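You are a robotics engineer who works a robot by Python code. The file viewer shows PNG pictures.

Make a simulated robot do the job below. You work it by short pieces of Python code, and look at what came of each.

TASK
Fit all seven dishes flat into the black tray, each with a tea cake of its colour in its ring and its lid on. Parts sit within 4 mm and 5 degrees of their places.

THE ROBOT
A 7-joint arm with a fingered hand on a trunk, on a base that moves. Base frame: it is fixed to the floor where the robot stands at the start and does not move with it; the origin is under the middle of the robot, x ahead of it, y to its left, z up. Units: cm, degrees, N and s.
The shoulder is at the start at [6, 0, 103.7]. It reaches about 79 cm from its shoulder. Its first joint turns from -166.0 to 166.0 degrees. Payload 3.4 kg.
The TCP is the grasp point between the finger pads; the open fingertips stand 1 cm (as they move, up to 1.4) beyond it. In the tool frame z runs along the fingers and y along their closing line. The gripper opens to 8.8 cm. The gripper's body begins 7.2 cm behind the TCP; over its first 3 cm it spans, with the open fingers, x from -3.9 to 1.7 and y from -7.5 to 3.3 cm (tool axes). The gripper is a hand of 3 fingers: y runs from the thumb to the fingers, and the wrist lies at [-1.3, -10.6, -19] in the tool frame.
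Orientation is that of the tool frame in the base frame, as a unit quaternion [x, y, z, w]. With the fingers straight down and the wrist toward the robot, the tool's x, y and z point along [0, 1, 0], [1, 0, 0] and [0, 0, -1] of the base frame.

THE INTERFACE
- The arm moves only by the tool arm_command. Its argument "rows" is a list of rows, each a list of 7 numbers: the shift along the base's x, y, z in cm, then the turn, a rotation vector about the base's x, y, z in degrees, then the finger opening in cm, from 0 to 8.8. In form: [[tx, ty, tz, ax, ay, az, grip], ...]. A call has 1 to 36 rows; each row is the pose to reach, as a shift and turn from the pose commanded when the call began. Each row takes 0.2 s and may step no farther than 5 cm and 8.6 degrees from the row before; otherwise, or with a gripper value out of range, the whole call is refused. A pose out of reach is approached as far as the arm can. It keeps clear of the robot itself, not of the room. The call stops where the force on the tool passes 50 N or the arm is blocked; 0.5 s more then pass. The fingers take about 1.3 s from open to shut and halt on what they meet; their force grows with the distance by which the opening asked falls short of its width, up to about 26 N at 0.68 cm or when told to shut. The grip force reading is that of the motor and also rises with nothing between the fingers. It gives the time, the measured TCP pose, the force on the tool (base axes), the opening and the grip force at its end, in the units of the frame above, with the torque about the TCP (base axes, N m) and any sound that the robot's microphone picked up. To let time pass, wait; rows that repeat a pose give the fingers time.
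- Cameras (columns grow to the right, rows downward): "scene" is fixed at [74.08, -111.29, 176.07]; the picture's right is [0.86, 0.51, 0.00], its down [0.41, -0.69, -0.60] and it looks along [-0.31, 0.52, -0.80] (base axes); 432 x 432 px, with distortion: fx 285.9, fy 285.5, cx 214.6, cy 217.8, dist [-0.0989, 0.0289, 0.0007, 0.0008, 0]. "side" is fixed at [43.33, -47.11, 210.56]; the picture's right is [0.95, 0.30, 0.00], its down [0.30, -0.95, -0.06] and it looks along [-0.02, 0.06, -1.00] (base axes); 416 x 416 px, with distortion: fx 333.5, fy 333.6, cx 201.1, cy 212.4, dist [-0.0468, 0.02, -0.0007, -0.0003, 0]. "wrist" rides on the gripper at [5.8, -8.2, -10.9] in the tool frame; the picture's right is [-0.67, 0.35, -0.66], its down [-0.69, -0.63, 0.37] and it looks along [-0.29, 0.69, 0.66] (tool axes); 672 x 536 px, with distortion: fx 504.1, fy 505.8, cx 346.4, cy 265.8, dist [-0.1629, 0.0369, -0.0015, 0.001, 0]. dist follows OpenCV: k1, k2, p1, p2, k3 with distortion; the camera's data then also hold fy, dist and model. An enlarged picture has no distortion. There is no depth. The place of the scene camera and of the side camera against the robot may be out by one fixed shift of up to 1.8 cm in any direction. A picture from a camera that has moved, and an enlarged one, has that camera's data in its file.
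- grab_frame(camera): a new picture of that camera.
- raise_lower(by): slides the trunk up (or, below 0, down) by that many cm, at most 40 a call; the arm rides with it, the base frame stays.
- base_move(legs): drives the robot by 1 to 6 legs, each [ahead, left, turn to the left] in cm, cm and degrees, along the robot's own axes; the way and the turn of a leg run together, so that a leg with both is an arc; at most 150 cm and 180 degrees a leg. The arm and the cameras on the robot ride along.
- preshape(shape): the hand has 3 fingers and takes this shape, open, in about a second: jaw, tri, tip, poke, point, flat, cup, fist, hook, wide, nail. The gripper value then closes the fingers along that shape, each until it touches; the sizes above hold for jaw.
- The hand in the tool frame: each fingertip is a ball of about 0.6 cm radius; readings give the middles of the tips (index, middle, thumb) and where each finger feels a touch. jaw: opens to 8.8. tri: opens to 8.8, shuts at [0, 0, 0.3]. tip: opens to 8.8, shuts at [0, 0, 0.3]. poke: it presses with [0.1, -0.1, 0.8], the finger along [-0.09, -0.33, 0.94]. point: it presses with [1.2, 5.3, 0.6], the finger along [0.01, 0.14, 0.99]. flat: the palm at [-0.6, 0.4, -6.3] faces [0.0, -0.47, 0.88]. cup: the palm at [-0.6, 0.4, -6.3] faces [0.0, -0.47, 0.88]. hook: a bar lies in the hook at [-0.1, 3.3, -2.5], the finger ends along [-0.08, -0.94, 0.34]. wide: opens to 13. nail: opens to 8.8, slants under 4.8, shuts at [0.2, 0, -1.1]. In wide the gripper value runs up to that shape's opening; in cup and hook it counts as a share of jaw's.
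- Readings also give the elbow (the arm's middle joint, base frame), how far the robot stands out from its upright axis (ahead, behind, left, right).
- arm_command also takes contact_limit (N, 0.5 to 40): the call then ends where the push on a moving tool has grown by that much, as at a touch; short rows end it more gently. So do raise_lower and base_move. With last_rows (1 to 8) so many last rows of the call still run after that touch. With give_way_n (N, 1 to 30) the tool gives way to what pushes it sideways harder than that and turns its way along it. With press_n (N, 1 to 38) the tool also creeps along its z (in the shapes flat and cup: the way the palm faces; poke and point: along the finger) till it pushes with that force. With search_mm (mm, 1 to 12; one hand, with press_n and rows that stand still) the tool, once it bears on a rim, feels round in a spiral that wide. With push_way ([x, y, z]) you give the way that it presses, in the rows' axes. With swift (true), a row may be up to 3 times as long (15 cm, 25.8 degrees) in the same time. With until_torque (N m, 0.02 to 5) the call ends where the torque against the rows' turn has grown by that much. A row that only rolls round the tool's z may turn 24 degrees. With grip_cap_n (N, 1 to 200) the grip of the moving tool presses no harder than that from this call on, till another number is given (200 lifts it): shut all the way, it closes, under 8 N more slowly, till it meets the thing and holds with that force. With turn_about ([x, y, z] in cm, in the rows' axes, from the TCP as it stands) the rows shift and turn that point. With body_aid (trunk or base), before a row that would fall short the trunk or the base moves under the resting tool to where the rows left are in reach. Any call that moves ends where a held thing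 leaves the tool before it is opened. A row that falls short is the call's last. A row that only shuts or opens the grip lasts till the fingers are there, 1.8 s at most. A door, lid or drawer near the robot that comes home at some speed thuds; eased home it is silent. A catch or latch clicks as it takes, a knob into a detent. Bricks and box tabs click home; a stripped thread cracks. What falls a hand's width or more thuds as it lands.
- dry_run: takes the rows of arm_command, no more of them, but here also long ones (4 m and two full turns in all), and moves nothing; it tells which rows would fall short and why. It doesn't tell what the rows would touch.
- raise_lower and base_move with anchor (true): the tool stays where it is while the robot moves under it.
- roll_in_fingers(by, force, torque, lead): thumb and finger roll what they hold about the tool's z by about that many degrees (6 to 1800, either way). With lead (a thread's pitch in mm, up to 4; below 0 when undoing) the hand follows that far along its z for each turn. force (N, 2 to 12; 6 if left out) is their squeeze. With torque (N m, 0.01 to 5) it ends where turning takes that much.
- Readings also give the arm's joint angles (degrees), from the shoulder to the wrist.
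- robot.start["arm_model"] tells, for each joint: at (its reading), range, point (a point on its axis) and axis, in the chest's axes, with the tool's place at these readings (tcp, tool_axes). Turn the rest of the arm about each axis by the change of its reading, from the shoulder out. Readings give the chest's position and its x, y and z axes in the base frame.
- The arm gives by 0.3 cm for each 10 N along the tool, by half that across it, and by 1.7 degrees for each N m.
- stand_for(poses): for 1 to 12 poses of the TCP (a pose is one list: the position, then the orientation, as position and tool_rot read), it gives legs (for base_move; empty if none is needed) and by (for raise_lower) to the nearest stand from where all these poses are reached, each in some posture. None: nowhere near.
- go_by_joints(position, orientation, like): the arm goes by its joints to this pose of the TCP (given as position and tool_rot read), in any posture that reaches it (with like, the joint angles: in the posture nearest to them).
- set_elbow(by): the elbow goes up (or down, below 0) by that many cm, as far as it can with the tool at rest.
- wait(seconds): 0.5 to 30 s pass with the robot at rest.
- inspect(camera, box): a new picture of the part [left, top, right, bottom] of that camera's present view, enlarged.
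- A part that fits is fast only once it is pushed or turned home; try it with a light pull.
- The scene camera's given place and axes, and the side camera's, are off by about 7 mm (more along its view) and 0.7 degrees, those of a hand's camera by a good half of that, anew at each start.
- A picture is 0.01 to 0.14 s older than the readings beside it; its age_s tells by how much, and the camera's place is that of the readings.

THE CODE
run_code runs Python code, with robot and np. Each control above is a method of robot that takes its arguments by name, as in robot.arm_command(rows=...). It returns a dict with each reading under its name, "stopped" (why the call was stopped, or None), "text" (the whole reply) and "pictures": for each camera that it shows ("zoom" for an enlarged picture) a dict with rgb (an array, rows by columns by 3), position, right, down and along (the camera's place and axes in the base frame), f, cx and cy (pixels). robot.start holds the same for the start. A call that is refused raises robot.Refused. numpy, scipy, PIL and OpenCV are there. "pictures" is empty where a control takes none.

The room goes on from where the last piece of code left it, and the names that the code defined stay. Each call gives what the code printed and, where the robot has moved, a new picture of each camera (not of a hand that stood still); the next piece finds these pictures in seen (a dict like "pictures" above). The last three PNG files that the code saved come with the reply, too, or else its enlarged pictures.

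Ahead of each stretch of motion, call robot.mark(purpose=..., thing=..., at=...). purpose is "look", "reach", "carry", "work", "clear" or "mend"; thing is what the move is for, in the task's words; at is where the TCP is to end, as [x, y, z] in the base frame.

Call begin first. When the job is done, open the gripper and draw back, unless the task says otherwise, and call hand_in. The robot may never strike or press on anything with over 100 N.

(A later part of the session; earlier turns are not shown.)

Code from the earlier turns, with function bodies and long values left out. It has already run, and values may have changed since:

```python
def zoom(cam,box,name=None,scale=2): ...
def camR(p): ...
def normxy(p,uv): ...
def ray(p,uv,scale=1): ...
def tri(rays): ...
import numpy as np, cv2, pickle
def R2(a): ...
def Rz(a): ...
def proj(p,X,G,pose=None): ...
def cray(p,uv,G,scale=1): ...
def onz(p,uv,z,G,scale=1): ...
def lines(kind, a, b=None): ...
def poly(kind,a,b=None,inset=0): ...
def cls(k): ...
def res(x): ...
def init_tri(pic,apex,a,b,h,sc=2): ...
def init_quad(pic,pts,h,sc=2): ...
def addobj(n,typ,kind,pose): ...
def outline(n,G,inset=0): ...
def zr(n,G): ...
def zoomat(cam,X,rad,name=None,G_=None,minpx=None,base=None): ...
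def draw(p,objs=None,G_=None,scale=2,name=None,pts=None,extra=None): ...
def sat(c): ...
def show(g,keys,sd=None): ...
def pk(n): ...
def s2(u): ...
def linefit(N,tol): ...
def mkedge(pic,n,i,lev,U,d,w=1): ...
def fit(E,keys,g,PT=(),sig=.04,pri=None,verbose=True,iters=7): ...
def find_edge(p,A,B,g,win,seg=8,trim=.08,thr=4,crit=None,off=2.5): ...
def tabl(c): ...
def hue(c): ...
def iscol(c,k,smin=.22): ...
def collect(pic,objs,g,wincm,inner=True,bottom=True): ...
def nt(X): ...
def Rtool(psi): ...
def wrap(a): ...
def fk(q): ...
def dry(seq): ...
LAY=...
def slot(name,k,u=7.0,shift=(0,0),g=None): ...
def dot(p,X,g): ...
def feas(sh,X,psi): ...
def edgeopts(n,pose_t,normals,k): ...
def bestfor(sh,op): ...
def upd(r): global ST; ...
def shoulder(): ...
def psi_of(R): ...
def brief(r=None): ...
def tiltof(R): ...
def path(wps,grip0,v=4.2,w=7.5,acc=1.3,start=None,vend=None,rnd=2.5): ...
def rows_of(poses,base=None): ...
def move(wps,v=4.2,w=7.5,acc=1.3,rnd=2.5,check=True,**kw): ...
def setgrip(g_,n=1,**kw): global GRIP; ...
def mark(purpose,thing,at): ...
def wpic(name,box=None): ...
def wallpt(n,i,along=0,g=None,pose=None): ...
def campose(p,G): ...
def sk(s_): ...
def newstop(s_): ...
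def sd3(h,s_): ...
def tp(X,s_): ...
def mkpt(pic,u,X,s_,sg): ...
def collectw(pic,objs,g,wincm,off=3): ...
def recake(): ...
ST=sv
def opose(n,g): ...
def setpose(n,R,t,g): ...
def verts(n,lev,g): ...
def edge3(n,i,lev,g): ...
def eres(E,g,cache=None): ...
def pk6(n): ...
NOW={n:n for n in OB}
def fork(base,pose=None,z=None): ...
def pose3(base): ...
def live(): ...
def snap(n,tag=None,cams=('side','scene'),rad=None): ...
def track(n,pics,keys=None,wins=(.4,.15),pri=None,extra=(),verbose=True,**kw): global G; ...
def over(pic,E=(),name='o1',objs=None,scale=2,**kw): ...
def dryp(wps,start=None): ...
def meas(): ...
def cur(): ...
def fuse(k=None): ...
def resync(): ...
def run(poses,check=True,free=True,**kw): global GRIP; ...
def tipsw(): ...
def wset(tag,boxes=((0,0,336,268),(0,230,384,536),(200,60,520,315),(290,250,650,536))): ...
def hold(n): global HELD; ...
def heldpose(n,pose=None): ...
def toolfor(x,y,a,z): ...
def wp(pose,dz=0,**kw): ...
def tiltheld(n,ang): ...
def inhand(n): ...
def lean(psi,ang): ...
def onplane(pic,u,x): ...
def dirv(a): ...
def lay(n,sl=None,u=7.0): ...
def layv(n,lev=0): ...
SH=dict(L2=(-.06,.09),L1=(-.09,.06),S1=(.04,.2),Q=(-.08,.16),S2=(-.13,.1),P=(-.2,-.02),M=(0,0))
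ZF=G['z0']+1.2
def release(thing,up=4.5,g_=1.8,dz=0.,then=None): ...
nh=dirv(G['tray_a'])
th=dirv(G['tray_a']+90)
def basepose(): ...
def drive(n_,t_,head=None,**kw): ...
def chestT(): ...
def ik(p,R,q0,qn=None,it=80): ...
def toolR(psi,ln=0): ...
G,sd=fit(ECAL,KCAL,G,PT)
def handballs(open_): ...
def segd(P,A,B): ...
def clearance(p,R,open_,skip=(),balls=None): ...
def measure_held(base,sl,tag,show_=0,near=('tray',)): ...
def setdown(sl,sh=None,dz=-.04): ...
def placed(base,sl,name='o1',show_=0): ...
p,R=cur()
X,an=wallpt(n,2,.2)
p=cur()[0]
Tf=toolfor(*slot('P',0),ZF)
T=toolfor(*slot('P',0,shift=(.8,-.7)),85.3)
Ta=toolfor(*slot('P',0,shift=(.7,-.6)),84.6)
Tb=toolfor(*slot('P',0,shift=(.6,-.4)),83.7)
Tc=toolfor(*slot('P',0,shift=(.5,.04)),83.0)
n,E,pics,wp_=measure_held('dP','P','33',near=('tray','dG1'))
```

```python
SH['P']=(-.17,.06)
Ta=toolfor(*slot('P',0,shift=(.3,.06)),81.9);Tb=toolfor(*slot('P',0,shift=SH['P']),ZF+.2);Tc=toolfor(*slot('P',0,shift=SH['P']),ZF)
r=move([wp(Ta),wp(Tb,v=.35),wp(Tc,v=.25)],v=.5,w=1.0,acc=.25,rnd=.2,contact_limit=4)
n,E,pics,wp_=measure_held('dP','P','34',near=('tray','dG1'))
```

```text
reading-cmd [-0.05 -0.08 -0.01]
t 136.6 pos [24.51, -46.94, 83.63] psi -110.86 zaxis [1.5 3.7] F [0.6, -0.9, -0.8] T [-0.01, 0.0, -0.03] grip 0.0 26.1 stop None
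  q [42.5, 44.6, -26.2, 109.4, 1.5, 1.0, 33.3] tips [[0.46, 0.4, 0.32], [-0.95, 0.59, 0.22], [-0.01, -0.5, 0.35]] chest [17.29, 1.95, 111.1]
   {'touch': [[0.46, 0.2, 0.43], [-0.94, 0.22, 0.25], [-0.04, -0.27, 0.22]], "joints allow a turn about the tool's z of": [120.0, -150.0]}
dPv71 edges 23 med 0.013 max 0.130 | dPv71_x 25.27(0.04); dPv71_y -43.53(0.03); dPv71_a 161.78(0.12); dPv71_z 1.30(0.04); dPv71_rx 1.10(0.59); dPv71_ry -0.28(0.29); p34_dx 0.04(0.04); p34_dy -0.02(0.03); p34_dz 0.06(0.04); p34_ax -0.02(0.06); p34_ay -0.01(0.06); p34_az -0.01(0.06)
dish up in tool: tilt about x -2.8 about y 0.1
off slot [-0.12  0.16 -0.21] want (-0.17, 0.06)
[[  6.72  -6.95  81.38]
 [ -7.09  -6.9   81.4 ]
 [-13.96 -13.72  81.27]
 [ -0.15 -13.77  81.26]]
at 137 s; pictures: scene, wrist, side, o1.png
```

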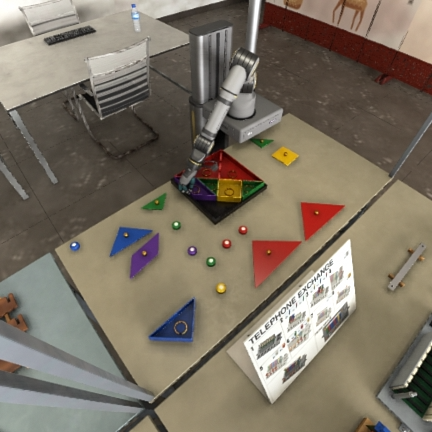

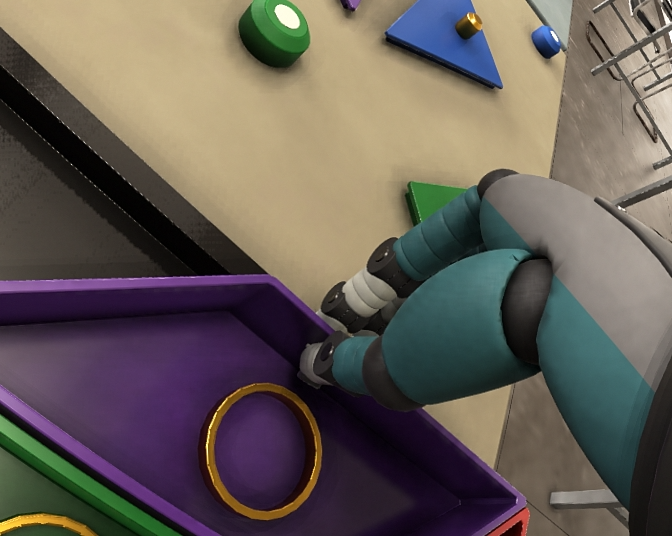

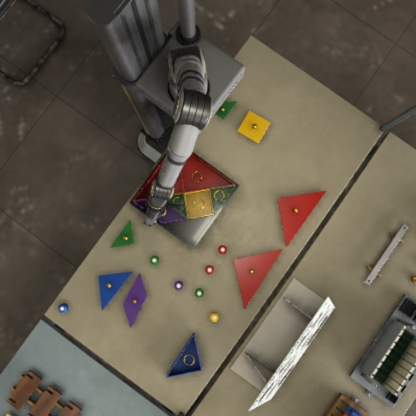

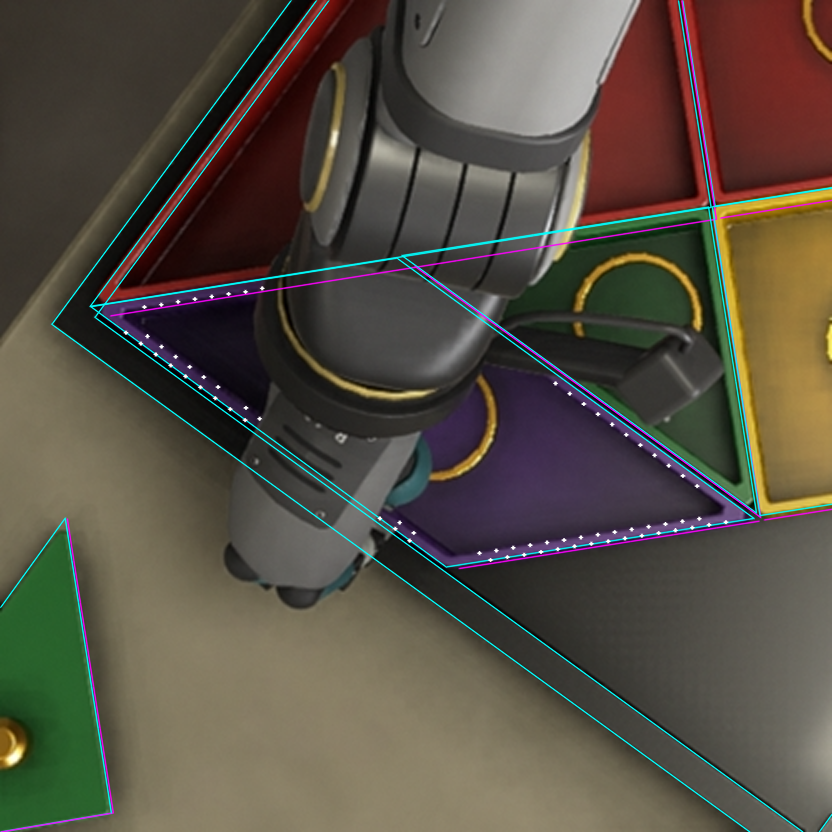

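```python
p,R=cur();p=p+[0,0,-.07];mark('clear','purple dish',p+[0,0,4])
run([(p,R,0.),(p,R,1.5)],check=False,free=False)
n=fork('dB');E=track(n,snap(n),wins=(.4,.15))
X,an=wallpt(n,1,-.55);print(X,an,nt(X))
stand=nh*23.3+th*-60.3
mark('reach','blue dish',np.r_[X,82.45])
rel=np.r_[X+shoulder()[:2]-stand,88]
r=move([dict(p=p+[0,0,4.2]),dict(p=rel,psi=an,tilt=lean(an,-7),grip=1.8,arc=.5)],v=4.2,acc=1,rnd=2.5)
print(ST['chest position'])
drive(23.3,-59.3)
placed('dP','P')
pics=snap(n);E=track(n,pics,wins=(.4,.15));over(pics[1],E,'o2')
```

```text
reading-cmd [-0.17 -0.03 -0.1 ]
dBv73 edges 11 med 0.011 max 0.101 | dBv73_x 52.85(0.02); dBv73_y -93.83(0.02); dBv73_a -105.29(0.17)
[ 54.29 -97.48] -60.29442938963511 [ 81.76 -75.92]
  reading-cmd [ 0.11  0.07 -0.08]
t 142.5 pos [73.96, -32.85, 87.92] psi -60.29 zaxis [-3.5  5.9] F [0.3, 0.3, -0.2] T [-0.04, 0.03, 0.02] grip 1.81 0.1 stop None
  q [1.2, 62.4, -18.7, 59.5, -0.6, 34.1, 35.5] tips [[0.49, 1.49, 0.35], [-0.96, 1.48, 0.33], [0.02, -1.61, 0.15]] chest [17.35, 1.93, 111.13]
   {"joints allow a turn about the tool's z of": [30.0, -70.0]}
[17.35, 1.93, 111.13]
t 146.3 pos [56.3, -95.93, 87.9] psi -58.14 zaxis [-3.7  6. ] F [0.3, -0.8, -0.3] T [0.03, 0.01, 0.01] grip 1.81 0.0 stop None
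  q [1.2, 62.4, -18.6, 59.6, -0.6, 34.1, 35.5] tips [[0.49, 1.49, 0.35], [-0.96, 1.48, 0.33], [0.02, -1.61, 0.15]] chest [-1.61, -62.92, 111.0]
shoulder [ 24.04 -60.2 ] (array([ -1.61, -62.92]), np.float64(-16.756869832135056)) [-1.77, -62.93, -16.6]
dPv75 edges 11 med 0.016 max 0.053 | dPv75_x 25.32(0.03); dPv75_y -43.46(0.01); dPv75_a 161.89(0.14)
   P [-0.09  0.24 -0.11]
dBv73 edges 9 med 0.010 max 0.095 | dBv73_x 52.85(0.02); dBv73_y -93.83(0.03); dBv73_a -105.23(0.20)
at 146 s; pictures: scene, wrist, side, o1.png, o2.png
```

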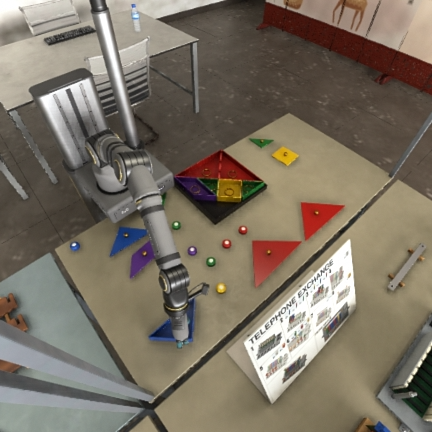

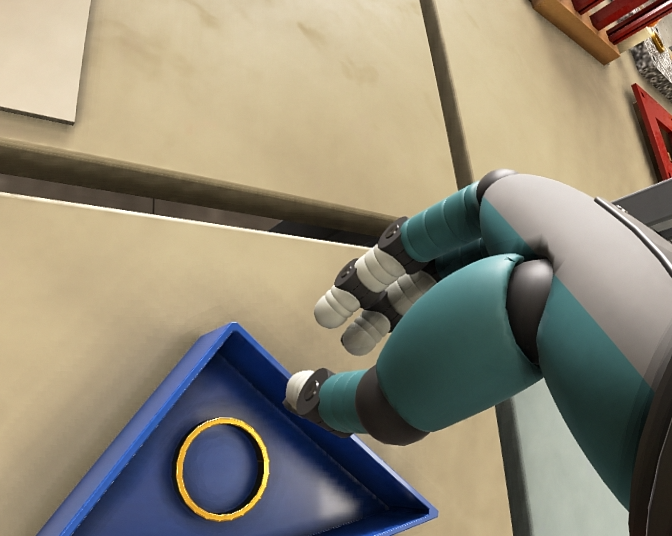

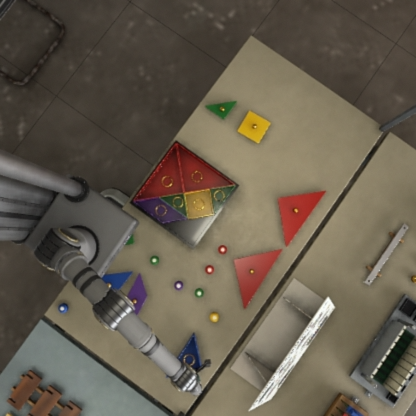

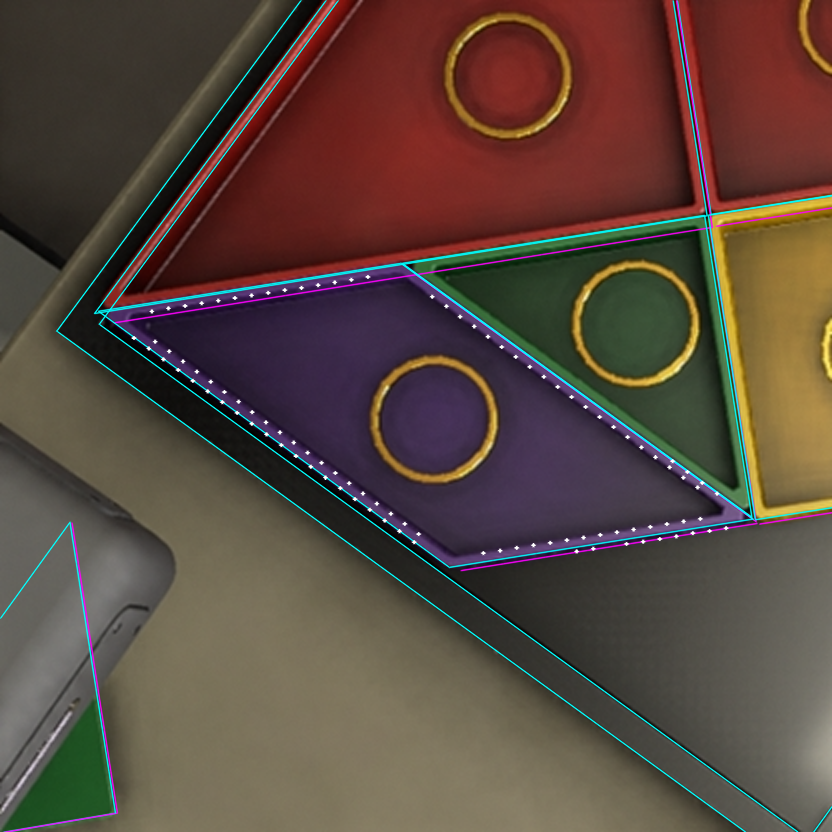

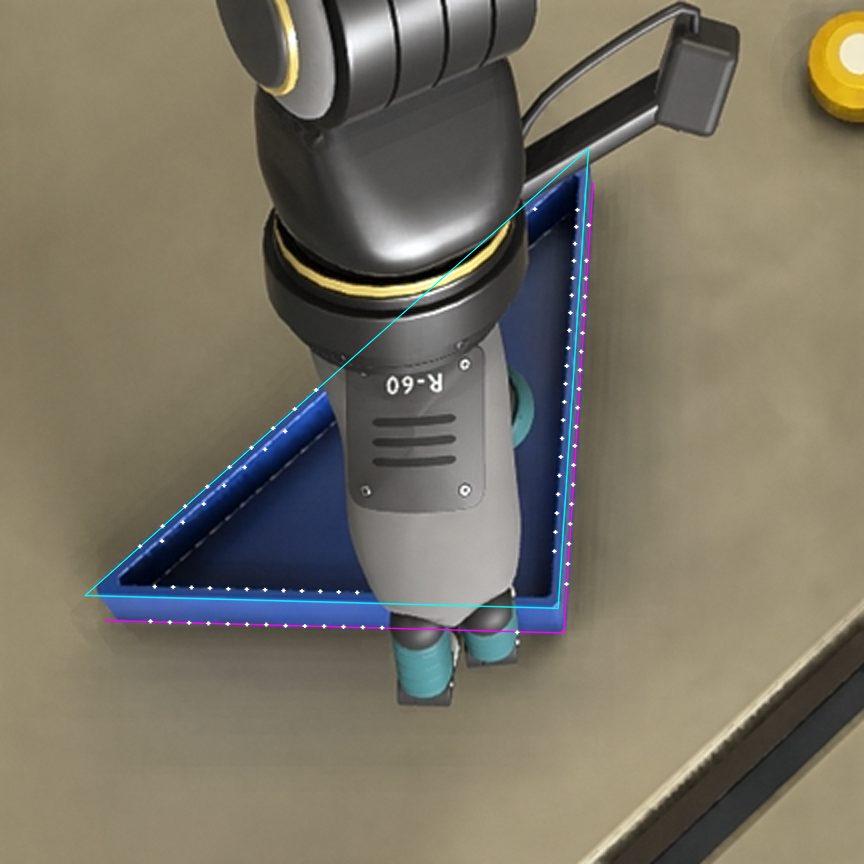

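```python
r=move([dict(p=np.r_[X,85.2],psi=an,tilt=lean(an,-7)),dict(p=np.r_[X,82.47],v=1.5)],v=2.2,acc=.8,rnd=1.5)
pics=snap(n);E=track(n,pics,wins=(.4,.15));over(pics[1],E,'o2')
```

```text
reading-cmd [-0.09  0.1  -0.02]
t 148.1 pos [54.2, -97.38, 82.45] psi -60.15 zaxis [-3.6  5.9] F [0.2, -0.8, 0.2] T [-0.02, -0.03, 0.0] grip 1.81 0.1 stop None
  q [2.9, 68.2, -19.1, 60.3, 0.0, 27.9, 37.0] tips [[0.49, 1.49, 0.35], [-0.96, 1.48, 0.33], [0.02, -1.61, 0.15]] chest [-1.61, -62.94, 111.0]
   {"joints allow a turn about the tool's z of": [30.0, -70.0]}
dBv73 edges 11 med 0.013 max 0.088 | dBv73_x 52.85(0.02); dBv73_y -93.83(0.02); dBv73_a -105.21(0.17)
at 148 s; pictures: scene, wrist, side, o2.png
```

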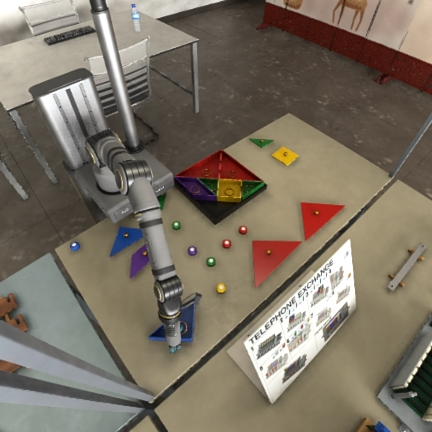

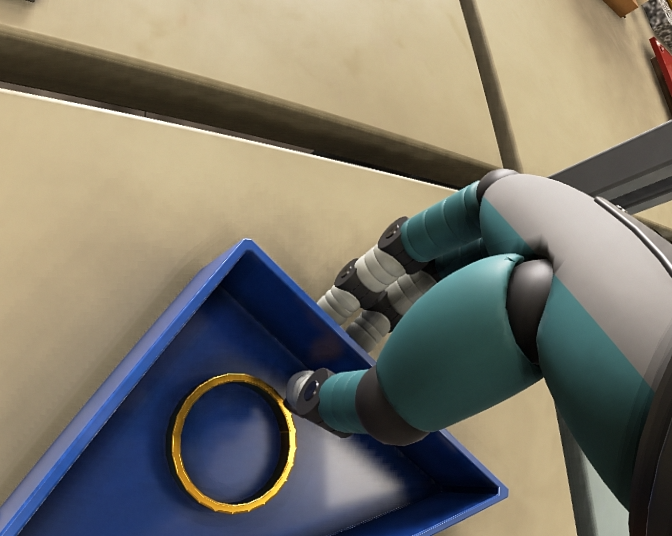

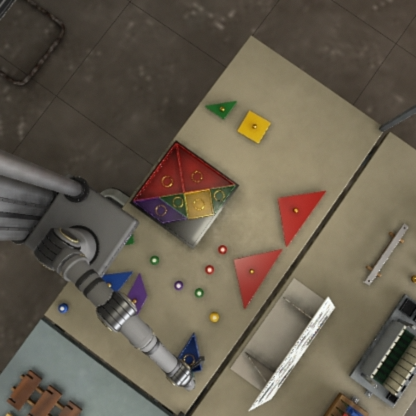

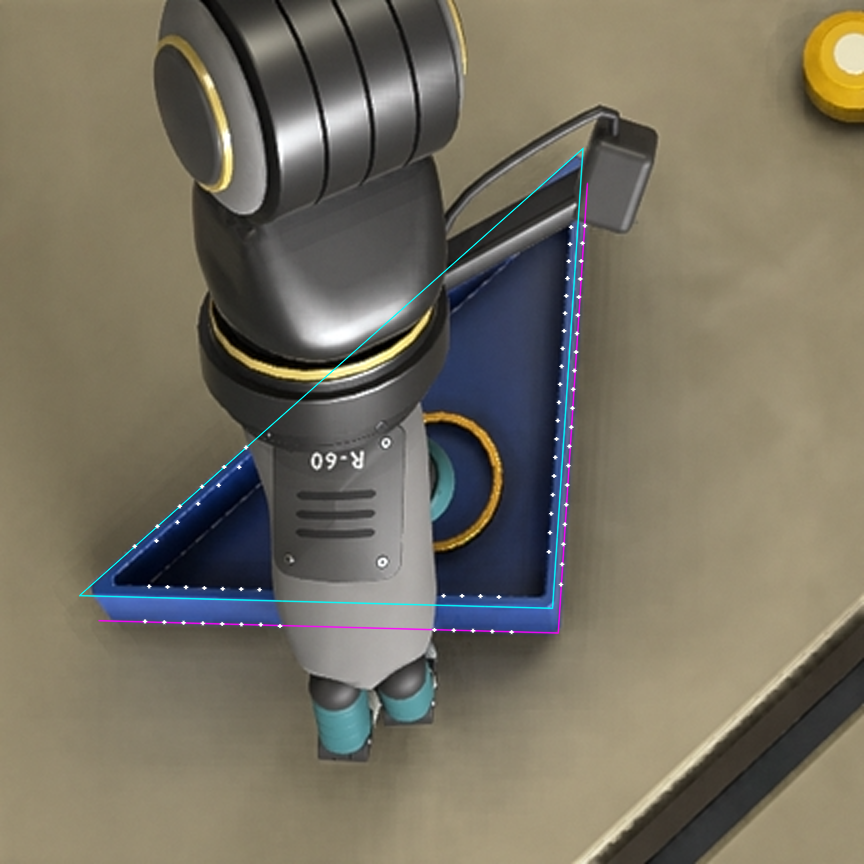

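```python
setgrip(0,2)
hold(n);p=cur()[0]
Tf=toolfor(*slot('M',0),ZF);T=toolfor(*slot('M',0,shift=(.6,-.6)),85.7);print(psi_of(T[1]))
mark('carry','blue dish',Tf[0])
r=move([dict(p=p+[0,0,6.2]),wp(T,.6,arc=.3),wp(T)],v=3,w=4.5,acc=.45,rnd=2.5)
n,E,pics,wp_=measure_held('dB','M','35',near=('tray',))
```

```text
t 150.2 pos [54.22, -97.37, 82.41] psi -60.18 zaxis [-3.6  5.9] F [0.2, -0.2, 0.0] T [-0.08, -0.06, 0.01] grip 0.0 26.1 stop None
  q [2.8, 68.2, -19.2, 60.5, 0.0, 27.7, 37.1] tips [[0.46, 0.31, 0.31], [-0.94, 0.27, 0.31], [-0.01, -0.77, 0.14]] chest [-1.6, -62.94, 111.0]
   {'mean force': [0.02, -0.05, -0.04], 'touch': [[0.46, 0.05, 0.26], [-1.01, -0.02, 0.33], [0.0, -0.27, 0.12]], "joints allow a turn about the tool's z of": [30.0, -70.0]}
-108.01306339843427
  reading-cmd [-0.19 -0.03 -0.16]
t 156.1 pos [36.73, -51.53, 87.97] psi -108.22 zaxis [1.9 6.5] F [0.3, 0.1, -1.6] T [-0.03, 0.01, 0.0] grip 0.0 25.9 stop None
  q [-83.4, 45.0, -41.9, 104.8, 9.2, 62.7, 130.4] tips [[0.46, 0.31, 0.31], [-0.89, 0.31, 0.39], [-0.01, -0.77, 0.14]] chest [-1.69, -62.87, 111.05]
   {'touch': [[0.48, 0.05, 0.39], [-0.8, -0.08, 0.47], [-0.02, -0.39, 0.2]], "joints allow a turn about the tool's z of": [100.0, -80.0]}
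dBv79 edges 19 med 0.006 max 0.085 | dBv79_x 38.64(0.03); dBv79_y -47.59(0.03); dBv79_a -154.69(0.15); dBv79_z 5.95(0.04); dBv79_rx 0.50(0.52); dBv79_ry -0.98(0.30); p35_dx -0.05(0.03); p35_dy 0.03(0.04); p35_dz -0.01(0.05); p35_ax 0.00(0.06); p35_ay -0.00(0.06); p35_az 0.00(0.06)
dish up in tool: tilt about x -6.1 about y -0.9
off slot [ 0.45 -0.17 -1.69] want (0, 0)
[[ 14.67  -0.46  86.17]
 [  0.5  -13.81  85.79]
 [ 14.26 -14.22  85.98]]
at 156 s; pictures: scene, wrist, side, o1.png
```

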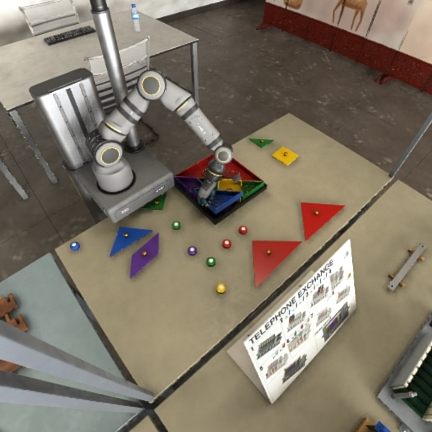

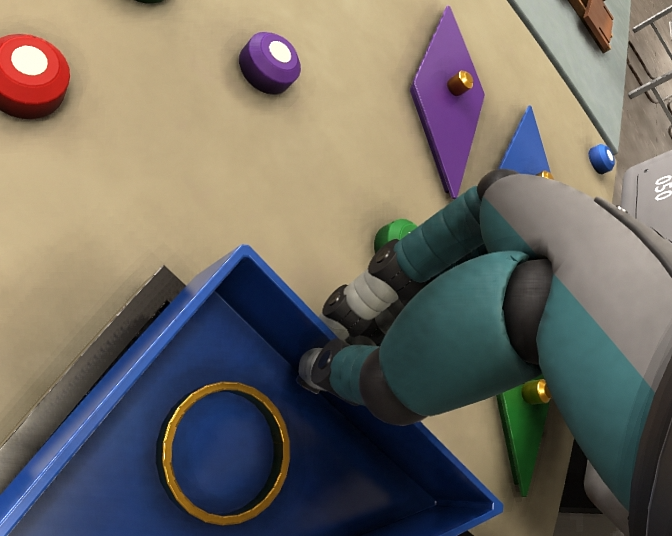

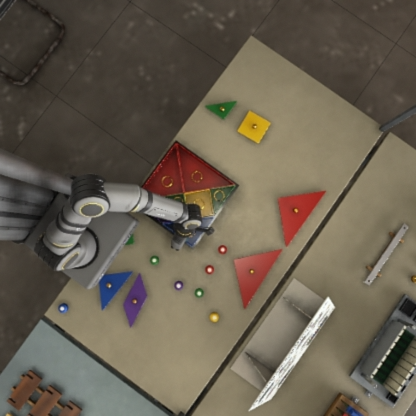

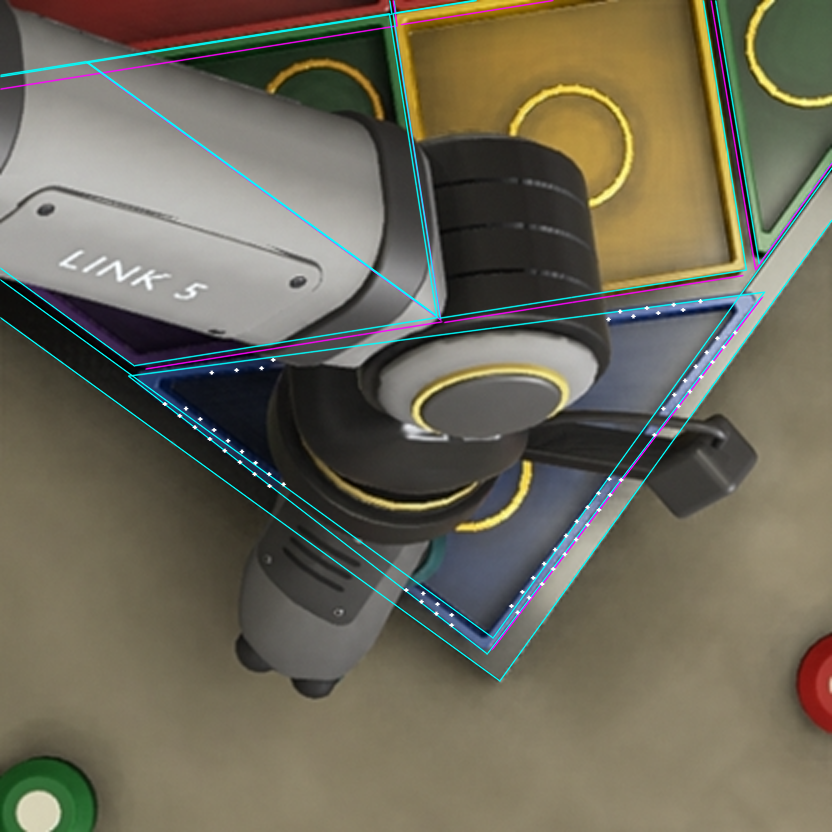

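```python
SH['M']=(-.06,.06)
Ta=toolfor(*slot('M',0,shift=(.4,-.4)),84.6);Tb=toolfor(*slot('M',0,shift=(.3,-.3)),83.7);Tc=toolfor(*slot('M',0,shift=(-.03,.03)),83.0)
r=move([wp(Ta),wp(Tb),wp(Tc,v=.5)],v=.8,w=1.8,acc=.35,rnd=.5)
n,E,pics,wp_=measure_held('dB','M','36',near=('tray',))
```

```text
reading-cmd [-0.05  0.05 -0.03]
t 158.0 pos [36.56, -51.15, 85.13] psi -106.73 zaxis [1.1 6.1] F [0.1, -0.1, -1.7] T [-0.07, 0.03, -0.03] grip 0.0 26.0 stop None
  q [-82.1, 49.5, -39.3, 103.6, 10.5, 59.9, 130.1] tips [[0.46, 0.31, 0.31], [-0.89, 0.31, 0.39], [-0.01, -0.77, 0.14]] chest [-1.69, -62.86, 111.05]
   {'touch': [[0.52, -0.02, 0.27], [-0.8, -0.08, 0.34], [0.02, -0.38, 0.29]], "joints allow a turn about the tool's z of": [100.0, -360.0]}
dBv81 edges 19 med 0.005 max 0.064 | dBv81_x 38.36(0.03); dBv81_y -47.32(0.03); dBv81_a -153.33(0.15); dBv81_z 2.94(0.04); dBv81_rx 0.04(0.53); dBv81_ry -0.48(0.31); p36_dx -0.01(0.03); p36_dy 0.01(0.05); p36_dz -0.00(0.06); p36_ax 0.00(0.06); p36_ay -0.00(0.06); p36_az -0.01(0.06)
dish up in tool: tilt about x -6.0 about y -1.3
off slot [ 0.1  -0.   -0.33] want (-0.06, 0.06)
[[ 14.09  -0.19  83.03]
 [  0.25 -13.88  82.88]
 [ 14.01 -13.96  82.98]]
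at 158 s; pictures: scene, wrist, side, o1.png
```

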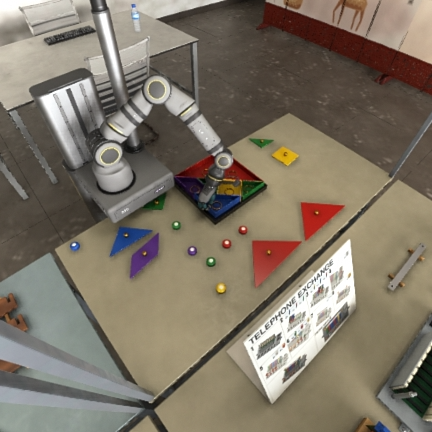

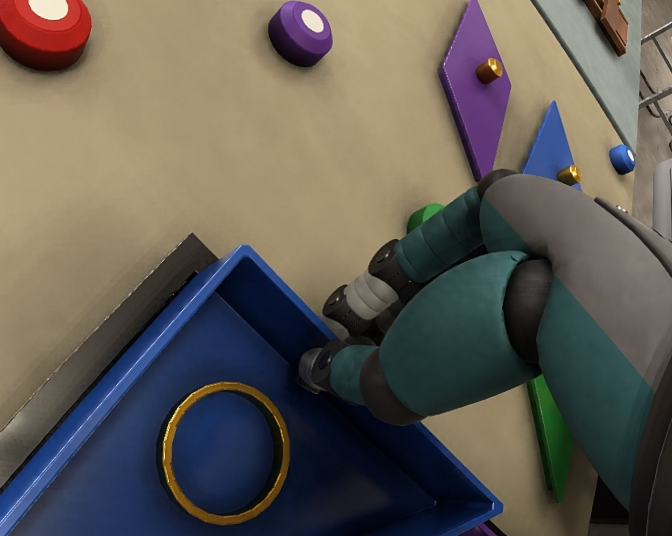

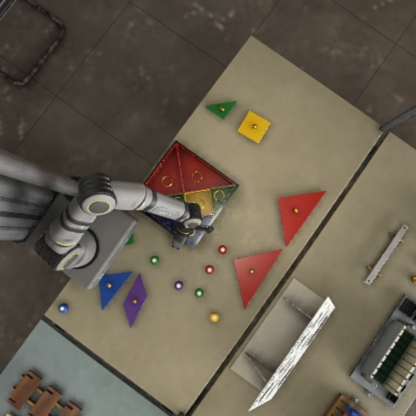

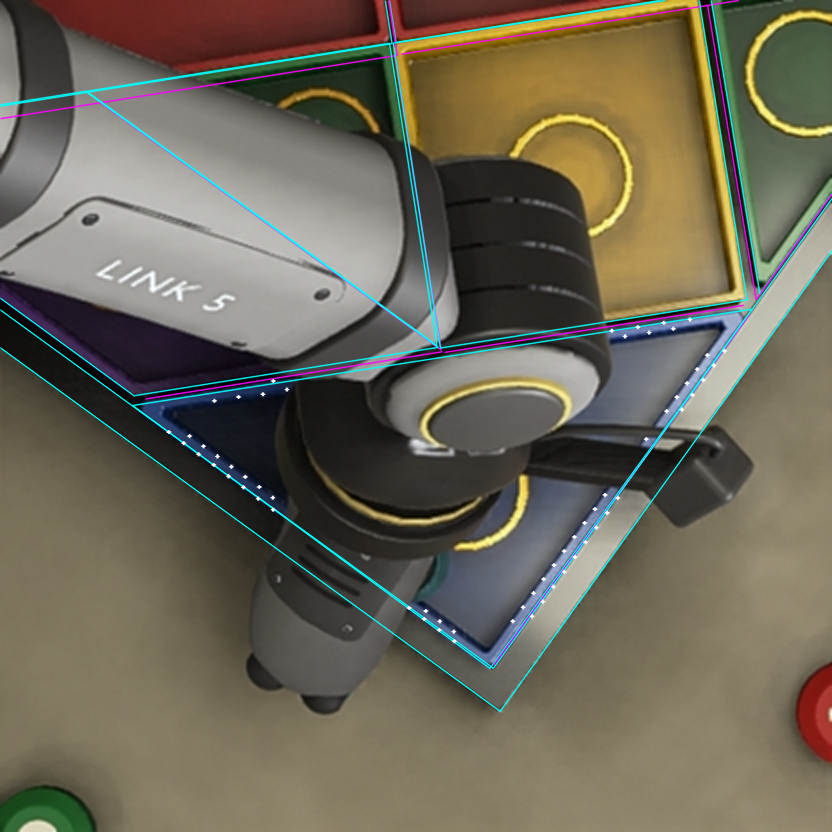

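```python
Ta=toolfor(*slot('M',0,shift=(-.1,.08)),82.85);Tb=toolfor(*slot('M',0,shift=(-.08,.06)),82.2);Tc=toolfor(*slot('M',0,shift=(-.03,.02)),ZF)
r=move([wp(Ta,v=.25),wp(Tb,v=.35),wp(Tc)],v=.45,w=1.0,acc=.2,rnd=0,contact_limit=4)
n,E,pics,wp_=measure_held('dB','M','37',near=('tray',))
```

```text
resync; off by [ 0.13 -0.14  0.12]
t 160.1 pos [36.65, -51.27, 83.55] psi -106.29 zaxis [0.4 6. ] F [0.4, -0.2, -1.1] T [-0.03, -0.03, 0.0] grip 0.0 26.0 stop stopped in row 6: the force on the tool changed by as much as was asked; the commanded pose now lies on the row's line, as far along as the tool got
  q [-80.8, 52.0, -37.9, 102.4, 11.3, 58.8, 129.5] tips [[0.54, 0.24, 0.22], [-0.89, 0.31, 0.39], [0.13, -0.57, 0.26]] chest [-1.69, -62.86, 111.05]
   {'touch': [[0.57, 0.08, 0.47], [-0.81, -0.06, 0.43], [-0.03, -0.37, 0.22]], "joints allow a turn about the tool's z of": [100.0, -360.0], 'stopped in row 6': "the force on the tool changed by as much as was asked; the commanded pose now lies on the row's line, as far along as the tool got"}
dBv83 edges 18 med 0.007 max 0.124 | dBv83_x 38.30(0.03); dBv83_y -47.26(0.03); dBv83_a -152.35(0.17); dBv83_z 1.40(0.04); dBv83_rx 0.53(0.60); dBv83_ry 0.57(0.30); p37_dx -0.06(0.03); p37_dy -0.02(0.04); p37_dz -0.02(0.06); p37_ax -0.00(0.06); p37_ay 0.01(0.06); p37_az 0.00(0.06)
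dish up in tool: tilt about x -5.5 about y -0.6
off slot [0.02 0.04 0.65] want (-0.06, 0.06)
[[ 13.85  -0.08  81.43]
 [  0.24 -14.    81.52]
 [ 14.   -13.85  81.35]]
at 160 s; pictures: scene, wrist, side, o1.png
```

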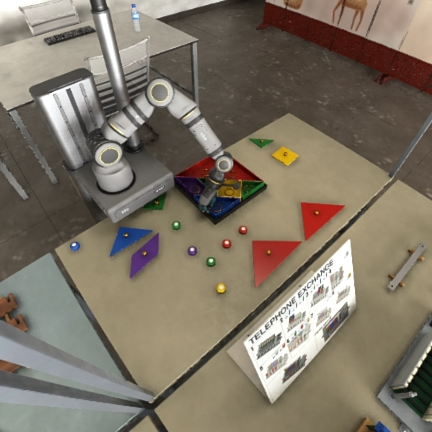

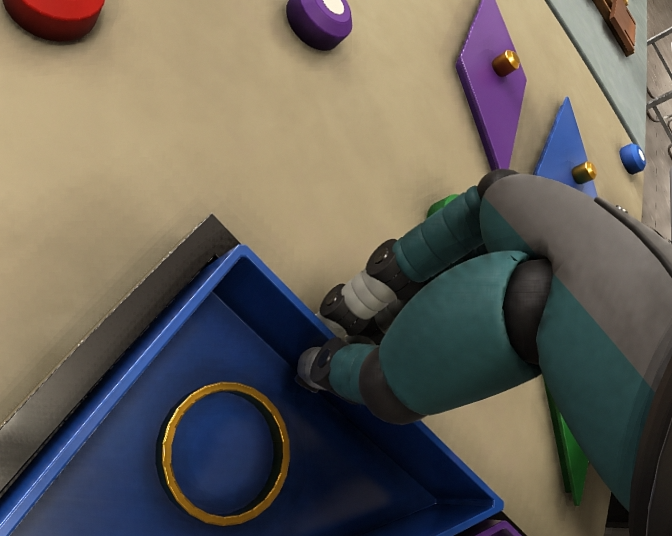

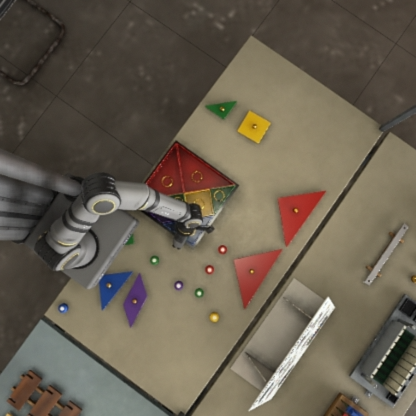

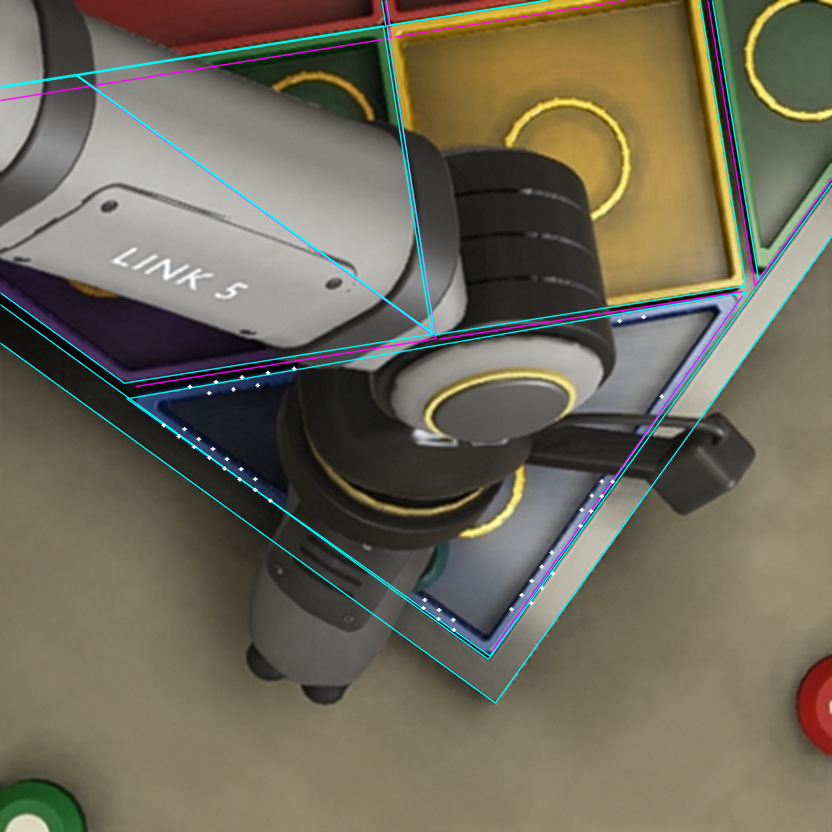

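```python
def circ(c,r,z,col=(0,255,255),n=24):
    a=np.linspace(0,2*np.pi,n+1);P_=np.c_[c[0]+r*np.cos(a),c[1]+r*np.sin(a),np.full(n+1,z)];return [(P_[i],P_[i+1],col) for i in range(n)]
def kxy(k):return np.array([G[k+'_x'],G[k+'_y']])
z0=G['z0']
q=wpic('tmp',[260,0,380,96]);q['stop']='p37';c=kxy('kP')
draw(q,[],name='o1',scale=1,extra=circ(c,1.6,z0)+circ(c,1.6,z0+1.3,(255,255,0))+circ(c,1.1,z0+1.8,(255,0,0)))
q=wpic('tmp',[450,20,570,116]);q['stop']='p37';c=pose3('lP')[:2]
draw(q,['lP'],name='o2',scale=1,extra=circ(c,.8,z0+.8)+circ(c,.8,z0+2.2,(255,255,0))+circ(c,.5,z0+2.5,(255,0,0)))
q=wpic('tmp',[125,370,325,530]);q['stop']='p37';c=pose3('dB')[:2];zb=z0+G[n+'_z']
draw(q,[n],name='o3',scale=1,extra=circ(c,1.75,zb+.8,(255,0,0))+circ(c,2.0,zb+.8,(255,0,0))+circ(c,1.75,zb+.3))
```

```text
at 160 s; pictures: o1.png, o2.png, o3.png
```

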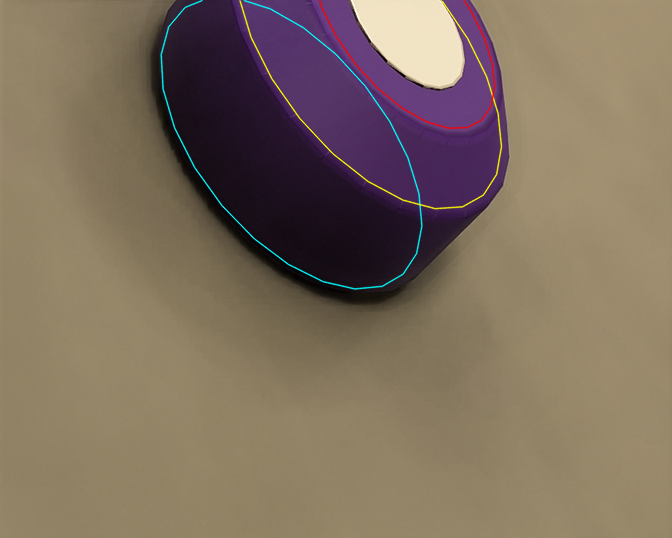

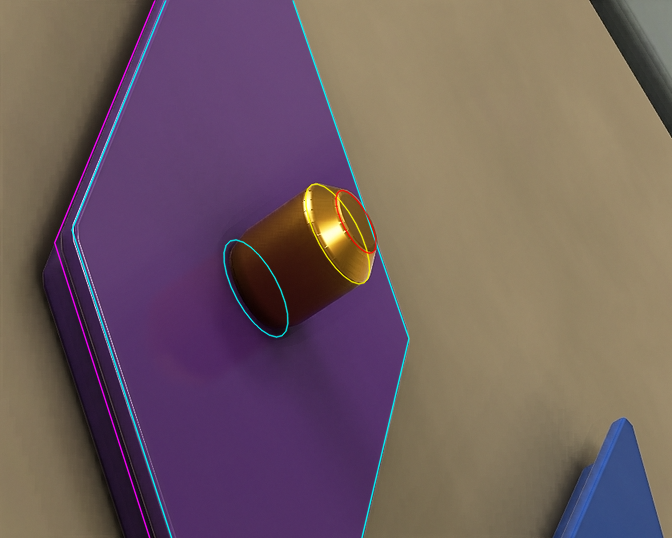

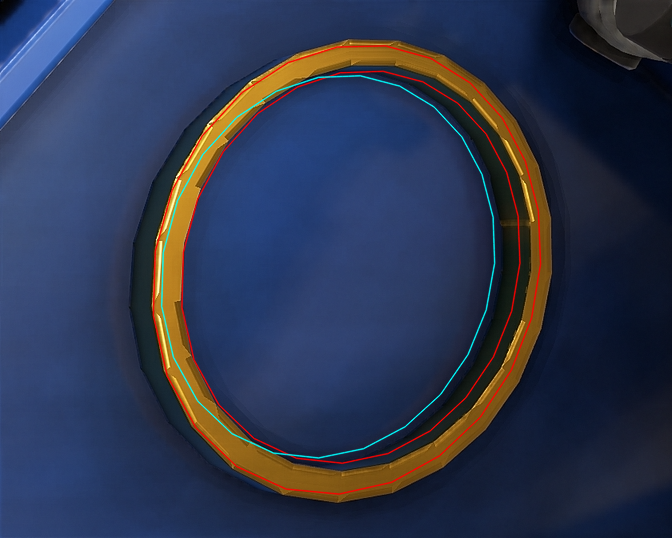

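```python
DISH={'L1':'dR2','L2':'dR1','S1':'dG2','S2':'dG1','Q':'dY','P':'dP','M':'dB'}
A0=G['tray_a']
def cakeballs(open_):
    y=open_/2+.6;out=[]
    for x,e in [(.5,0),(-.95,.12)]:
        pts=np.array([[x,y,.35,.62],[x*1.05,y+.85+e,-.8,.72],[x*1.15,y+1.35+e,-2.9,.85],[x*1.2,2.3,-6.5,.9]])
        for a,b in zip(pts,pts[1:]):out+=[a+t*(b-a) for t in (0,.25,.5,.75)]
    pts=np.array([[0,-y,.27,.62],[0,-y-.3,-1.6,.75],[0,-3.4,-4,1.]])
    for a,b in zip(pts,pts[1:]):out+=[a+t*(b-a) for t in (0,.25,.5,.75)]
    return np.array(out)
def cake_clear(sl,psi,z,open_=3.8,ln=0):
    c=pose3(DISH[sl])[:2];R=toolR(psi,ln);p=np.r_[c,z]-R.apply([-.22,0,0])*[1,1,0]
    d=clearance(p,R,open_,skip=[b for b in NOW if b!=DISH[sl]],balls=cakeballs(open_));return min(d.values()) if d else 1.5
for sl in ['P','M','Q']:
    print(sl,[(a,cake_clear(sl,a+A0,83.1)) for a in range(-90,200,15)])
for sl in ['S1','S2']:
    res_=[]
    for a in range(-100,200,5):
        zs=[z for z in np.arange(83.1,85.3,.1) if cake_clear(sl,a+A0,z)>=.03];res_.append((a,round(float(zs[0]),1)))
    print(sl,[r_ for r_ in res_ if r_[1]<84.75])
```

```text
P [(-90, -0.72), (-75, -0.69), (-60, -0.72), (-45, -0.65), (-30, -0.11), (-15, 0.32), (0, 0.72), (15, 0.74), (30, -0.02), (45, -0.59), (60, -0.72), (75, -0.72), (90, -0.72), (105, -0.69), (120, -0.72), (135, -0.65), (150, -0.11), (165, 0.32), (180, 0.72), (195, 0.74)]
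M [(-90, -0.61), (-75, -0.7), (-60, -0.55), (-45, -0.19), (-30, -0.4), (-15, -0.57), (0, -0.61), (15, -0.7), (30, -0.55), (45, -0.19), (60, 0.39), (75, 0.35), (90, -0.04), (105, -0.4), (120, -0.57), (135, -0.61), (150, -0.7), (165, -0.55), (180, -0.19), (195, 0.22)]
Q [(-90, 0.73), (-75, 0.45), (-60, 0.29), (-45, 0.24), (-30, 0.16), (-15, 0.33), (0, 0.73), (15, 0.45), (30, 0.29), (45, 0.24), (60, 0.16), (75, 0.33), (90, 0.73), (105, 0.45), (120, 0.29), (135, 0.24), (150, 0.16), (165, 0.33), (180, 0.73), (195, 0.45)]
Traceback (most recent call last):
  File "code66", line 20, in <module>
    zs=[z for z in np.arange(83.1,85.3,.1) if cake_clear(sl,a+A0,z)>=.03];res_.append((a,round(float(zs[0]),1)))
                                                                                                     ~~^^^
IndexError: list index out of range
at 160 s; pictures: none, as the robot has not moved
```

```python
for op in [3.3,3.7]:
  for sl in ['S2']:
    res_=[]
    for a in range(-100,260,5):
        zs=[z for z in np.arange(83.1,85.6,.1) if cake_clear(sl,a+A0,z,op)>=.02];res_.append((a,round(float(zs[0]),1) if zs else 99))
    print(op,sl,[r_ for r_ in res_ if r_[1]<84.95])
print([(a,cake_clear('M',a+A0,83.1)) for a in range(55,90,5)],[(a,cake_clear('M',a+A0,83.1)) for a in range(185,225,5)])
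```

```text
3.3 S2 [(-10, 84.9), (190, 84.9), (195, 84.6), (200, 84.9)]
3.7 S2 []
[(55, 0.17), (60, 0.39), (65, 0.54), (70, 0.44), (75, 0.35), (80, 0.27), (85, 0.13)] [(185, -0.03), (190, 0.17), (195, 0.22), (200, 0.27), (205, 0.34), (210, 0.44), (215, 0.33), (220, 0.13)]
at 160 s; pictures: none, as the robot has not moved
```

```python
p,R=cur();mark('clear','blue dish',p+[0,0,4])
run([(p,R,1.5)],check=False,free=False)
c=kxy('kR1');mark('reach','red tea cake',np.r_[c,81.4])
r=move([dict(p=p+[0,0,4.2]),dict(p=np.r_[c,87],psi=20+A0,tilt=[0,0,0],grip=5,arc=.5)],v=4,acc=1,rnd=2.5)
r=upd(robot.preshape(shape='tip'));GRIP=8.8;brief()
for b,sl in [(v,k) for k,v in DISH.items()]:placed(b,sl)
nt_=fork('tray');pics=snap(nt_);E=track(nt_,pics,wins=(.3,.12));over(pics[0],E)
```

```text
reading-cmd [-0.05 -0.05 -0.04]
  reading-cmd [-0.14  0.3   0.19]
t 166.2 pos [52.15, -50.17, 87.19] psi 2.11 zaxis [-0.1 -0.1] F [-0.1, 0.0, -0.8] T [0.03, 0.0, -0.01] grip 4.88 0.1 stop None
  q [-52.2, 40.1, -19.6, 106.1, -36.1, 0.9, 57.9] tips [[0.46, 3.09, 0.43], [-0.9, 3.06, 0.3], [0.04, -3.12, 0.15]] chest [-1.68, -62.9, 111.05]
   {"joints allow a turn about the tool's z of": [120.0, -20.0]}
t 167.1 pos [52.16, -50.15, 87.17] psi 2.11 zaxis [-0.1 -0.1] F [1.0, -0.2, 0.2] T [0.04, -0.01, 0.04] grip 7.56 0.0 stop None
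  q [-52.2, 40.2, -19.6, 106.0, -36.0, 0.9, 57.9] tips [[0.11, 4.97, 0.16], [-0.82, -0.3, -3.55], [0.08, -4.97, 0.06]] chest [-1.68, -62.89, 111.05]
dR2v85 edges 7 med 0.023 max 0.086 | dR2v85_x 24.07(0.02); dR2v85_y -32.11(0.04); dR2v85_a -108.01(0.16)
   L1 [-0.09  0.15 -0.  ]
dR1v87 edges 8 med 0.014 max 0.052 | dR1v87_x 34.46(0.03); dR1v87_y -26.90(0.02); dR1v87_a 161.92(0.13)
   L2 [-0.02  0.11 -0.08]
dG2v89 edges 7 med 0.011 max 0.038 | dG2v89_x 44.75(0.02); dG2v89_y -31.29(0.03); dG2v89_a 72.04(0.35)
   S1 [0.02 0.32 0.05]
dG1v91 edges 5 med 0.013 max 0.029 | dG1v91_x 30.54(0.04); dG1v91_y -38.52(0.02); dG1v91_a -18.16(0.40)
   S2 [-0.16  0.15 -0.16]
dYv93 edges 6 med 0.008 max 0.017 | dYv93_x 38.44(0.02); dYv93_y -36.85(0.02); dYv93_a 26.78(0.41)
   Q [-0.16  0.08 -0.22]
dPv95 edges 8 med 0.017 max 0.042 | dPv95_x 25.33(0.04); dPv95_y -43.46(0.01); dPv95_a 161.95(0.17)
   P [-0.08  0.25 -0.05]
dBv97 edges 7 med 0.011 max 0.034 | dBv97_x 38.30(0.03); dBv97_y -47.24(0.03); dBv97_a -152.44(0.26)
   M [0.02 0.05 0.56]
trayv99 edges 5 med 0.017 max 0.043 | trayv99_x 31.90(0.03); trayv99_y -34.81(0.02); trayv99_a -18.00(0.13)
at 180 s; pictures: scene, wrist, side, o1.png
```

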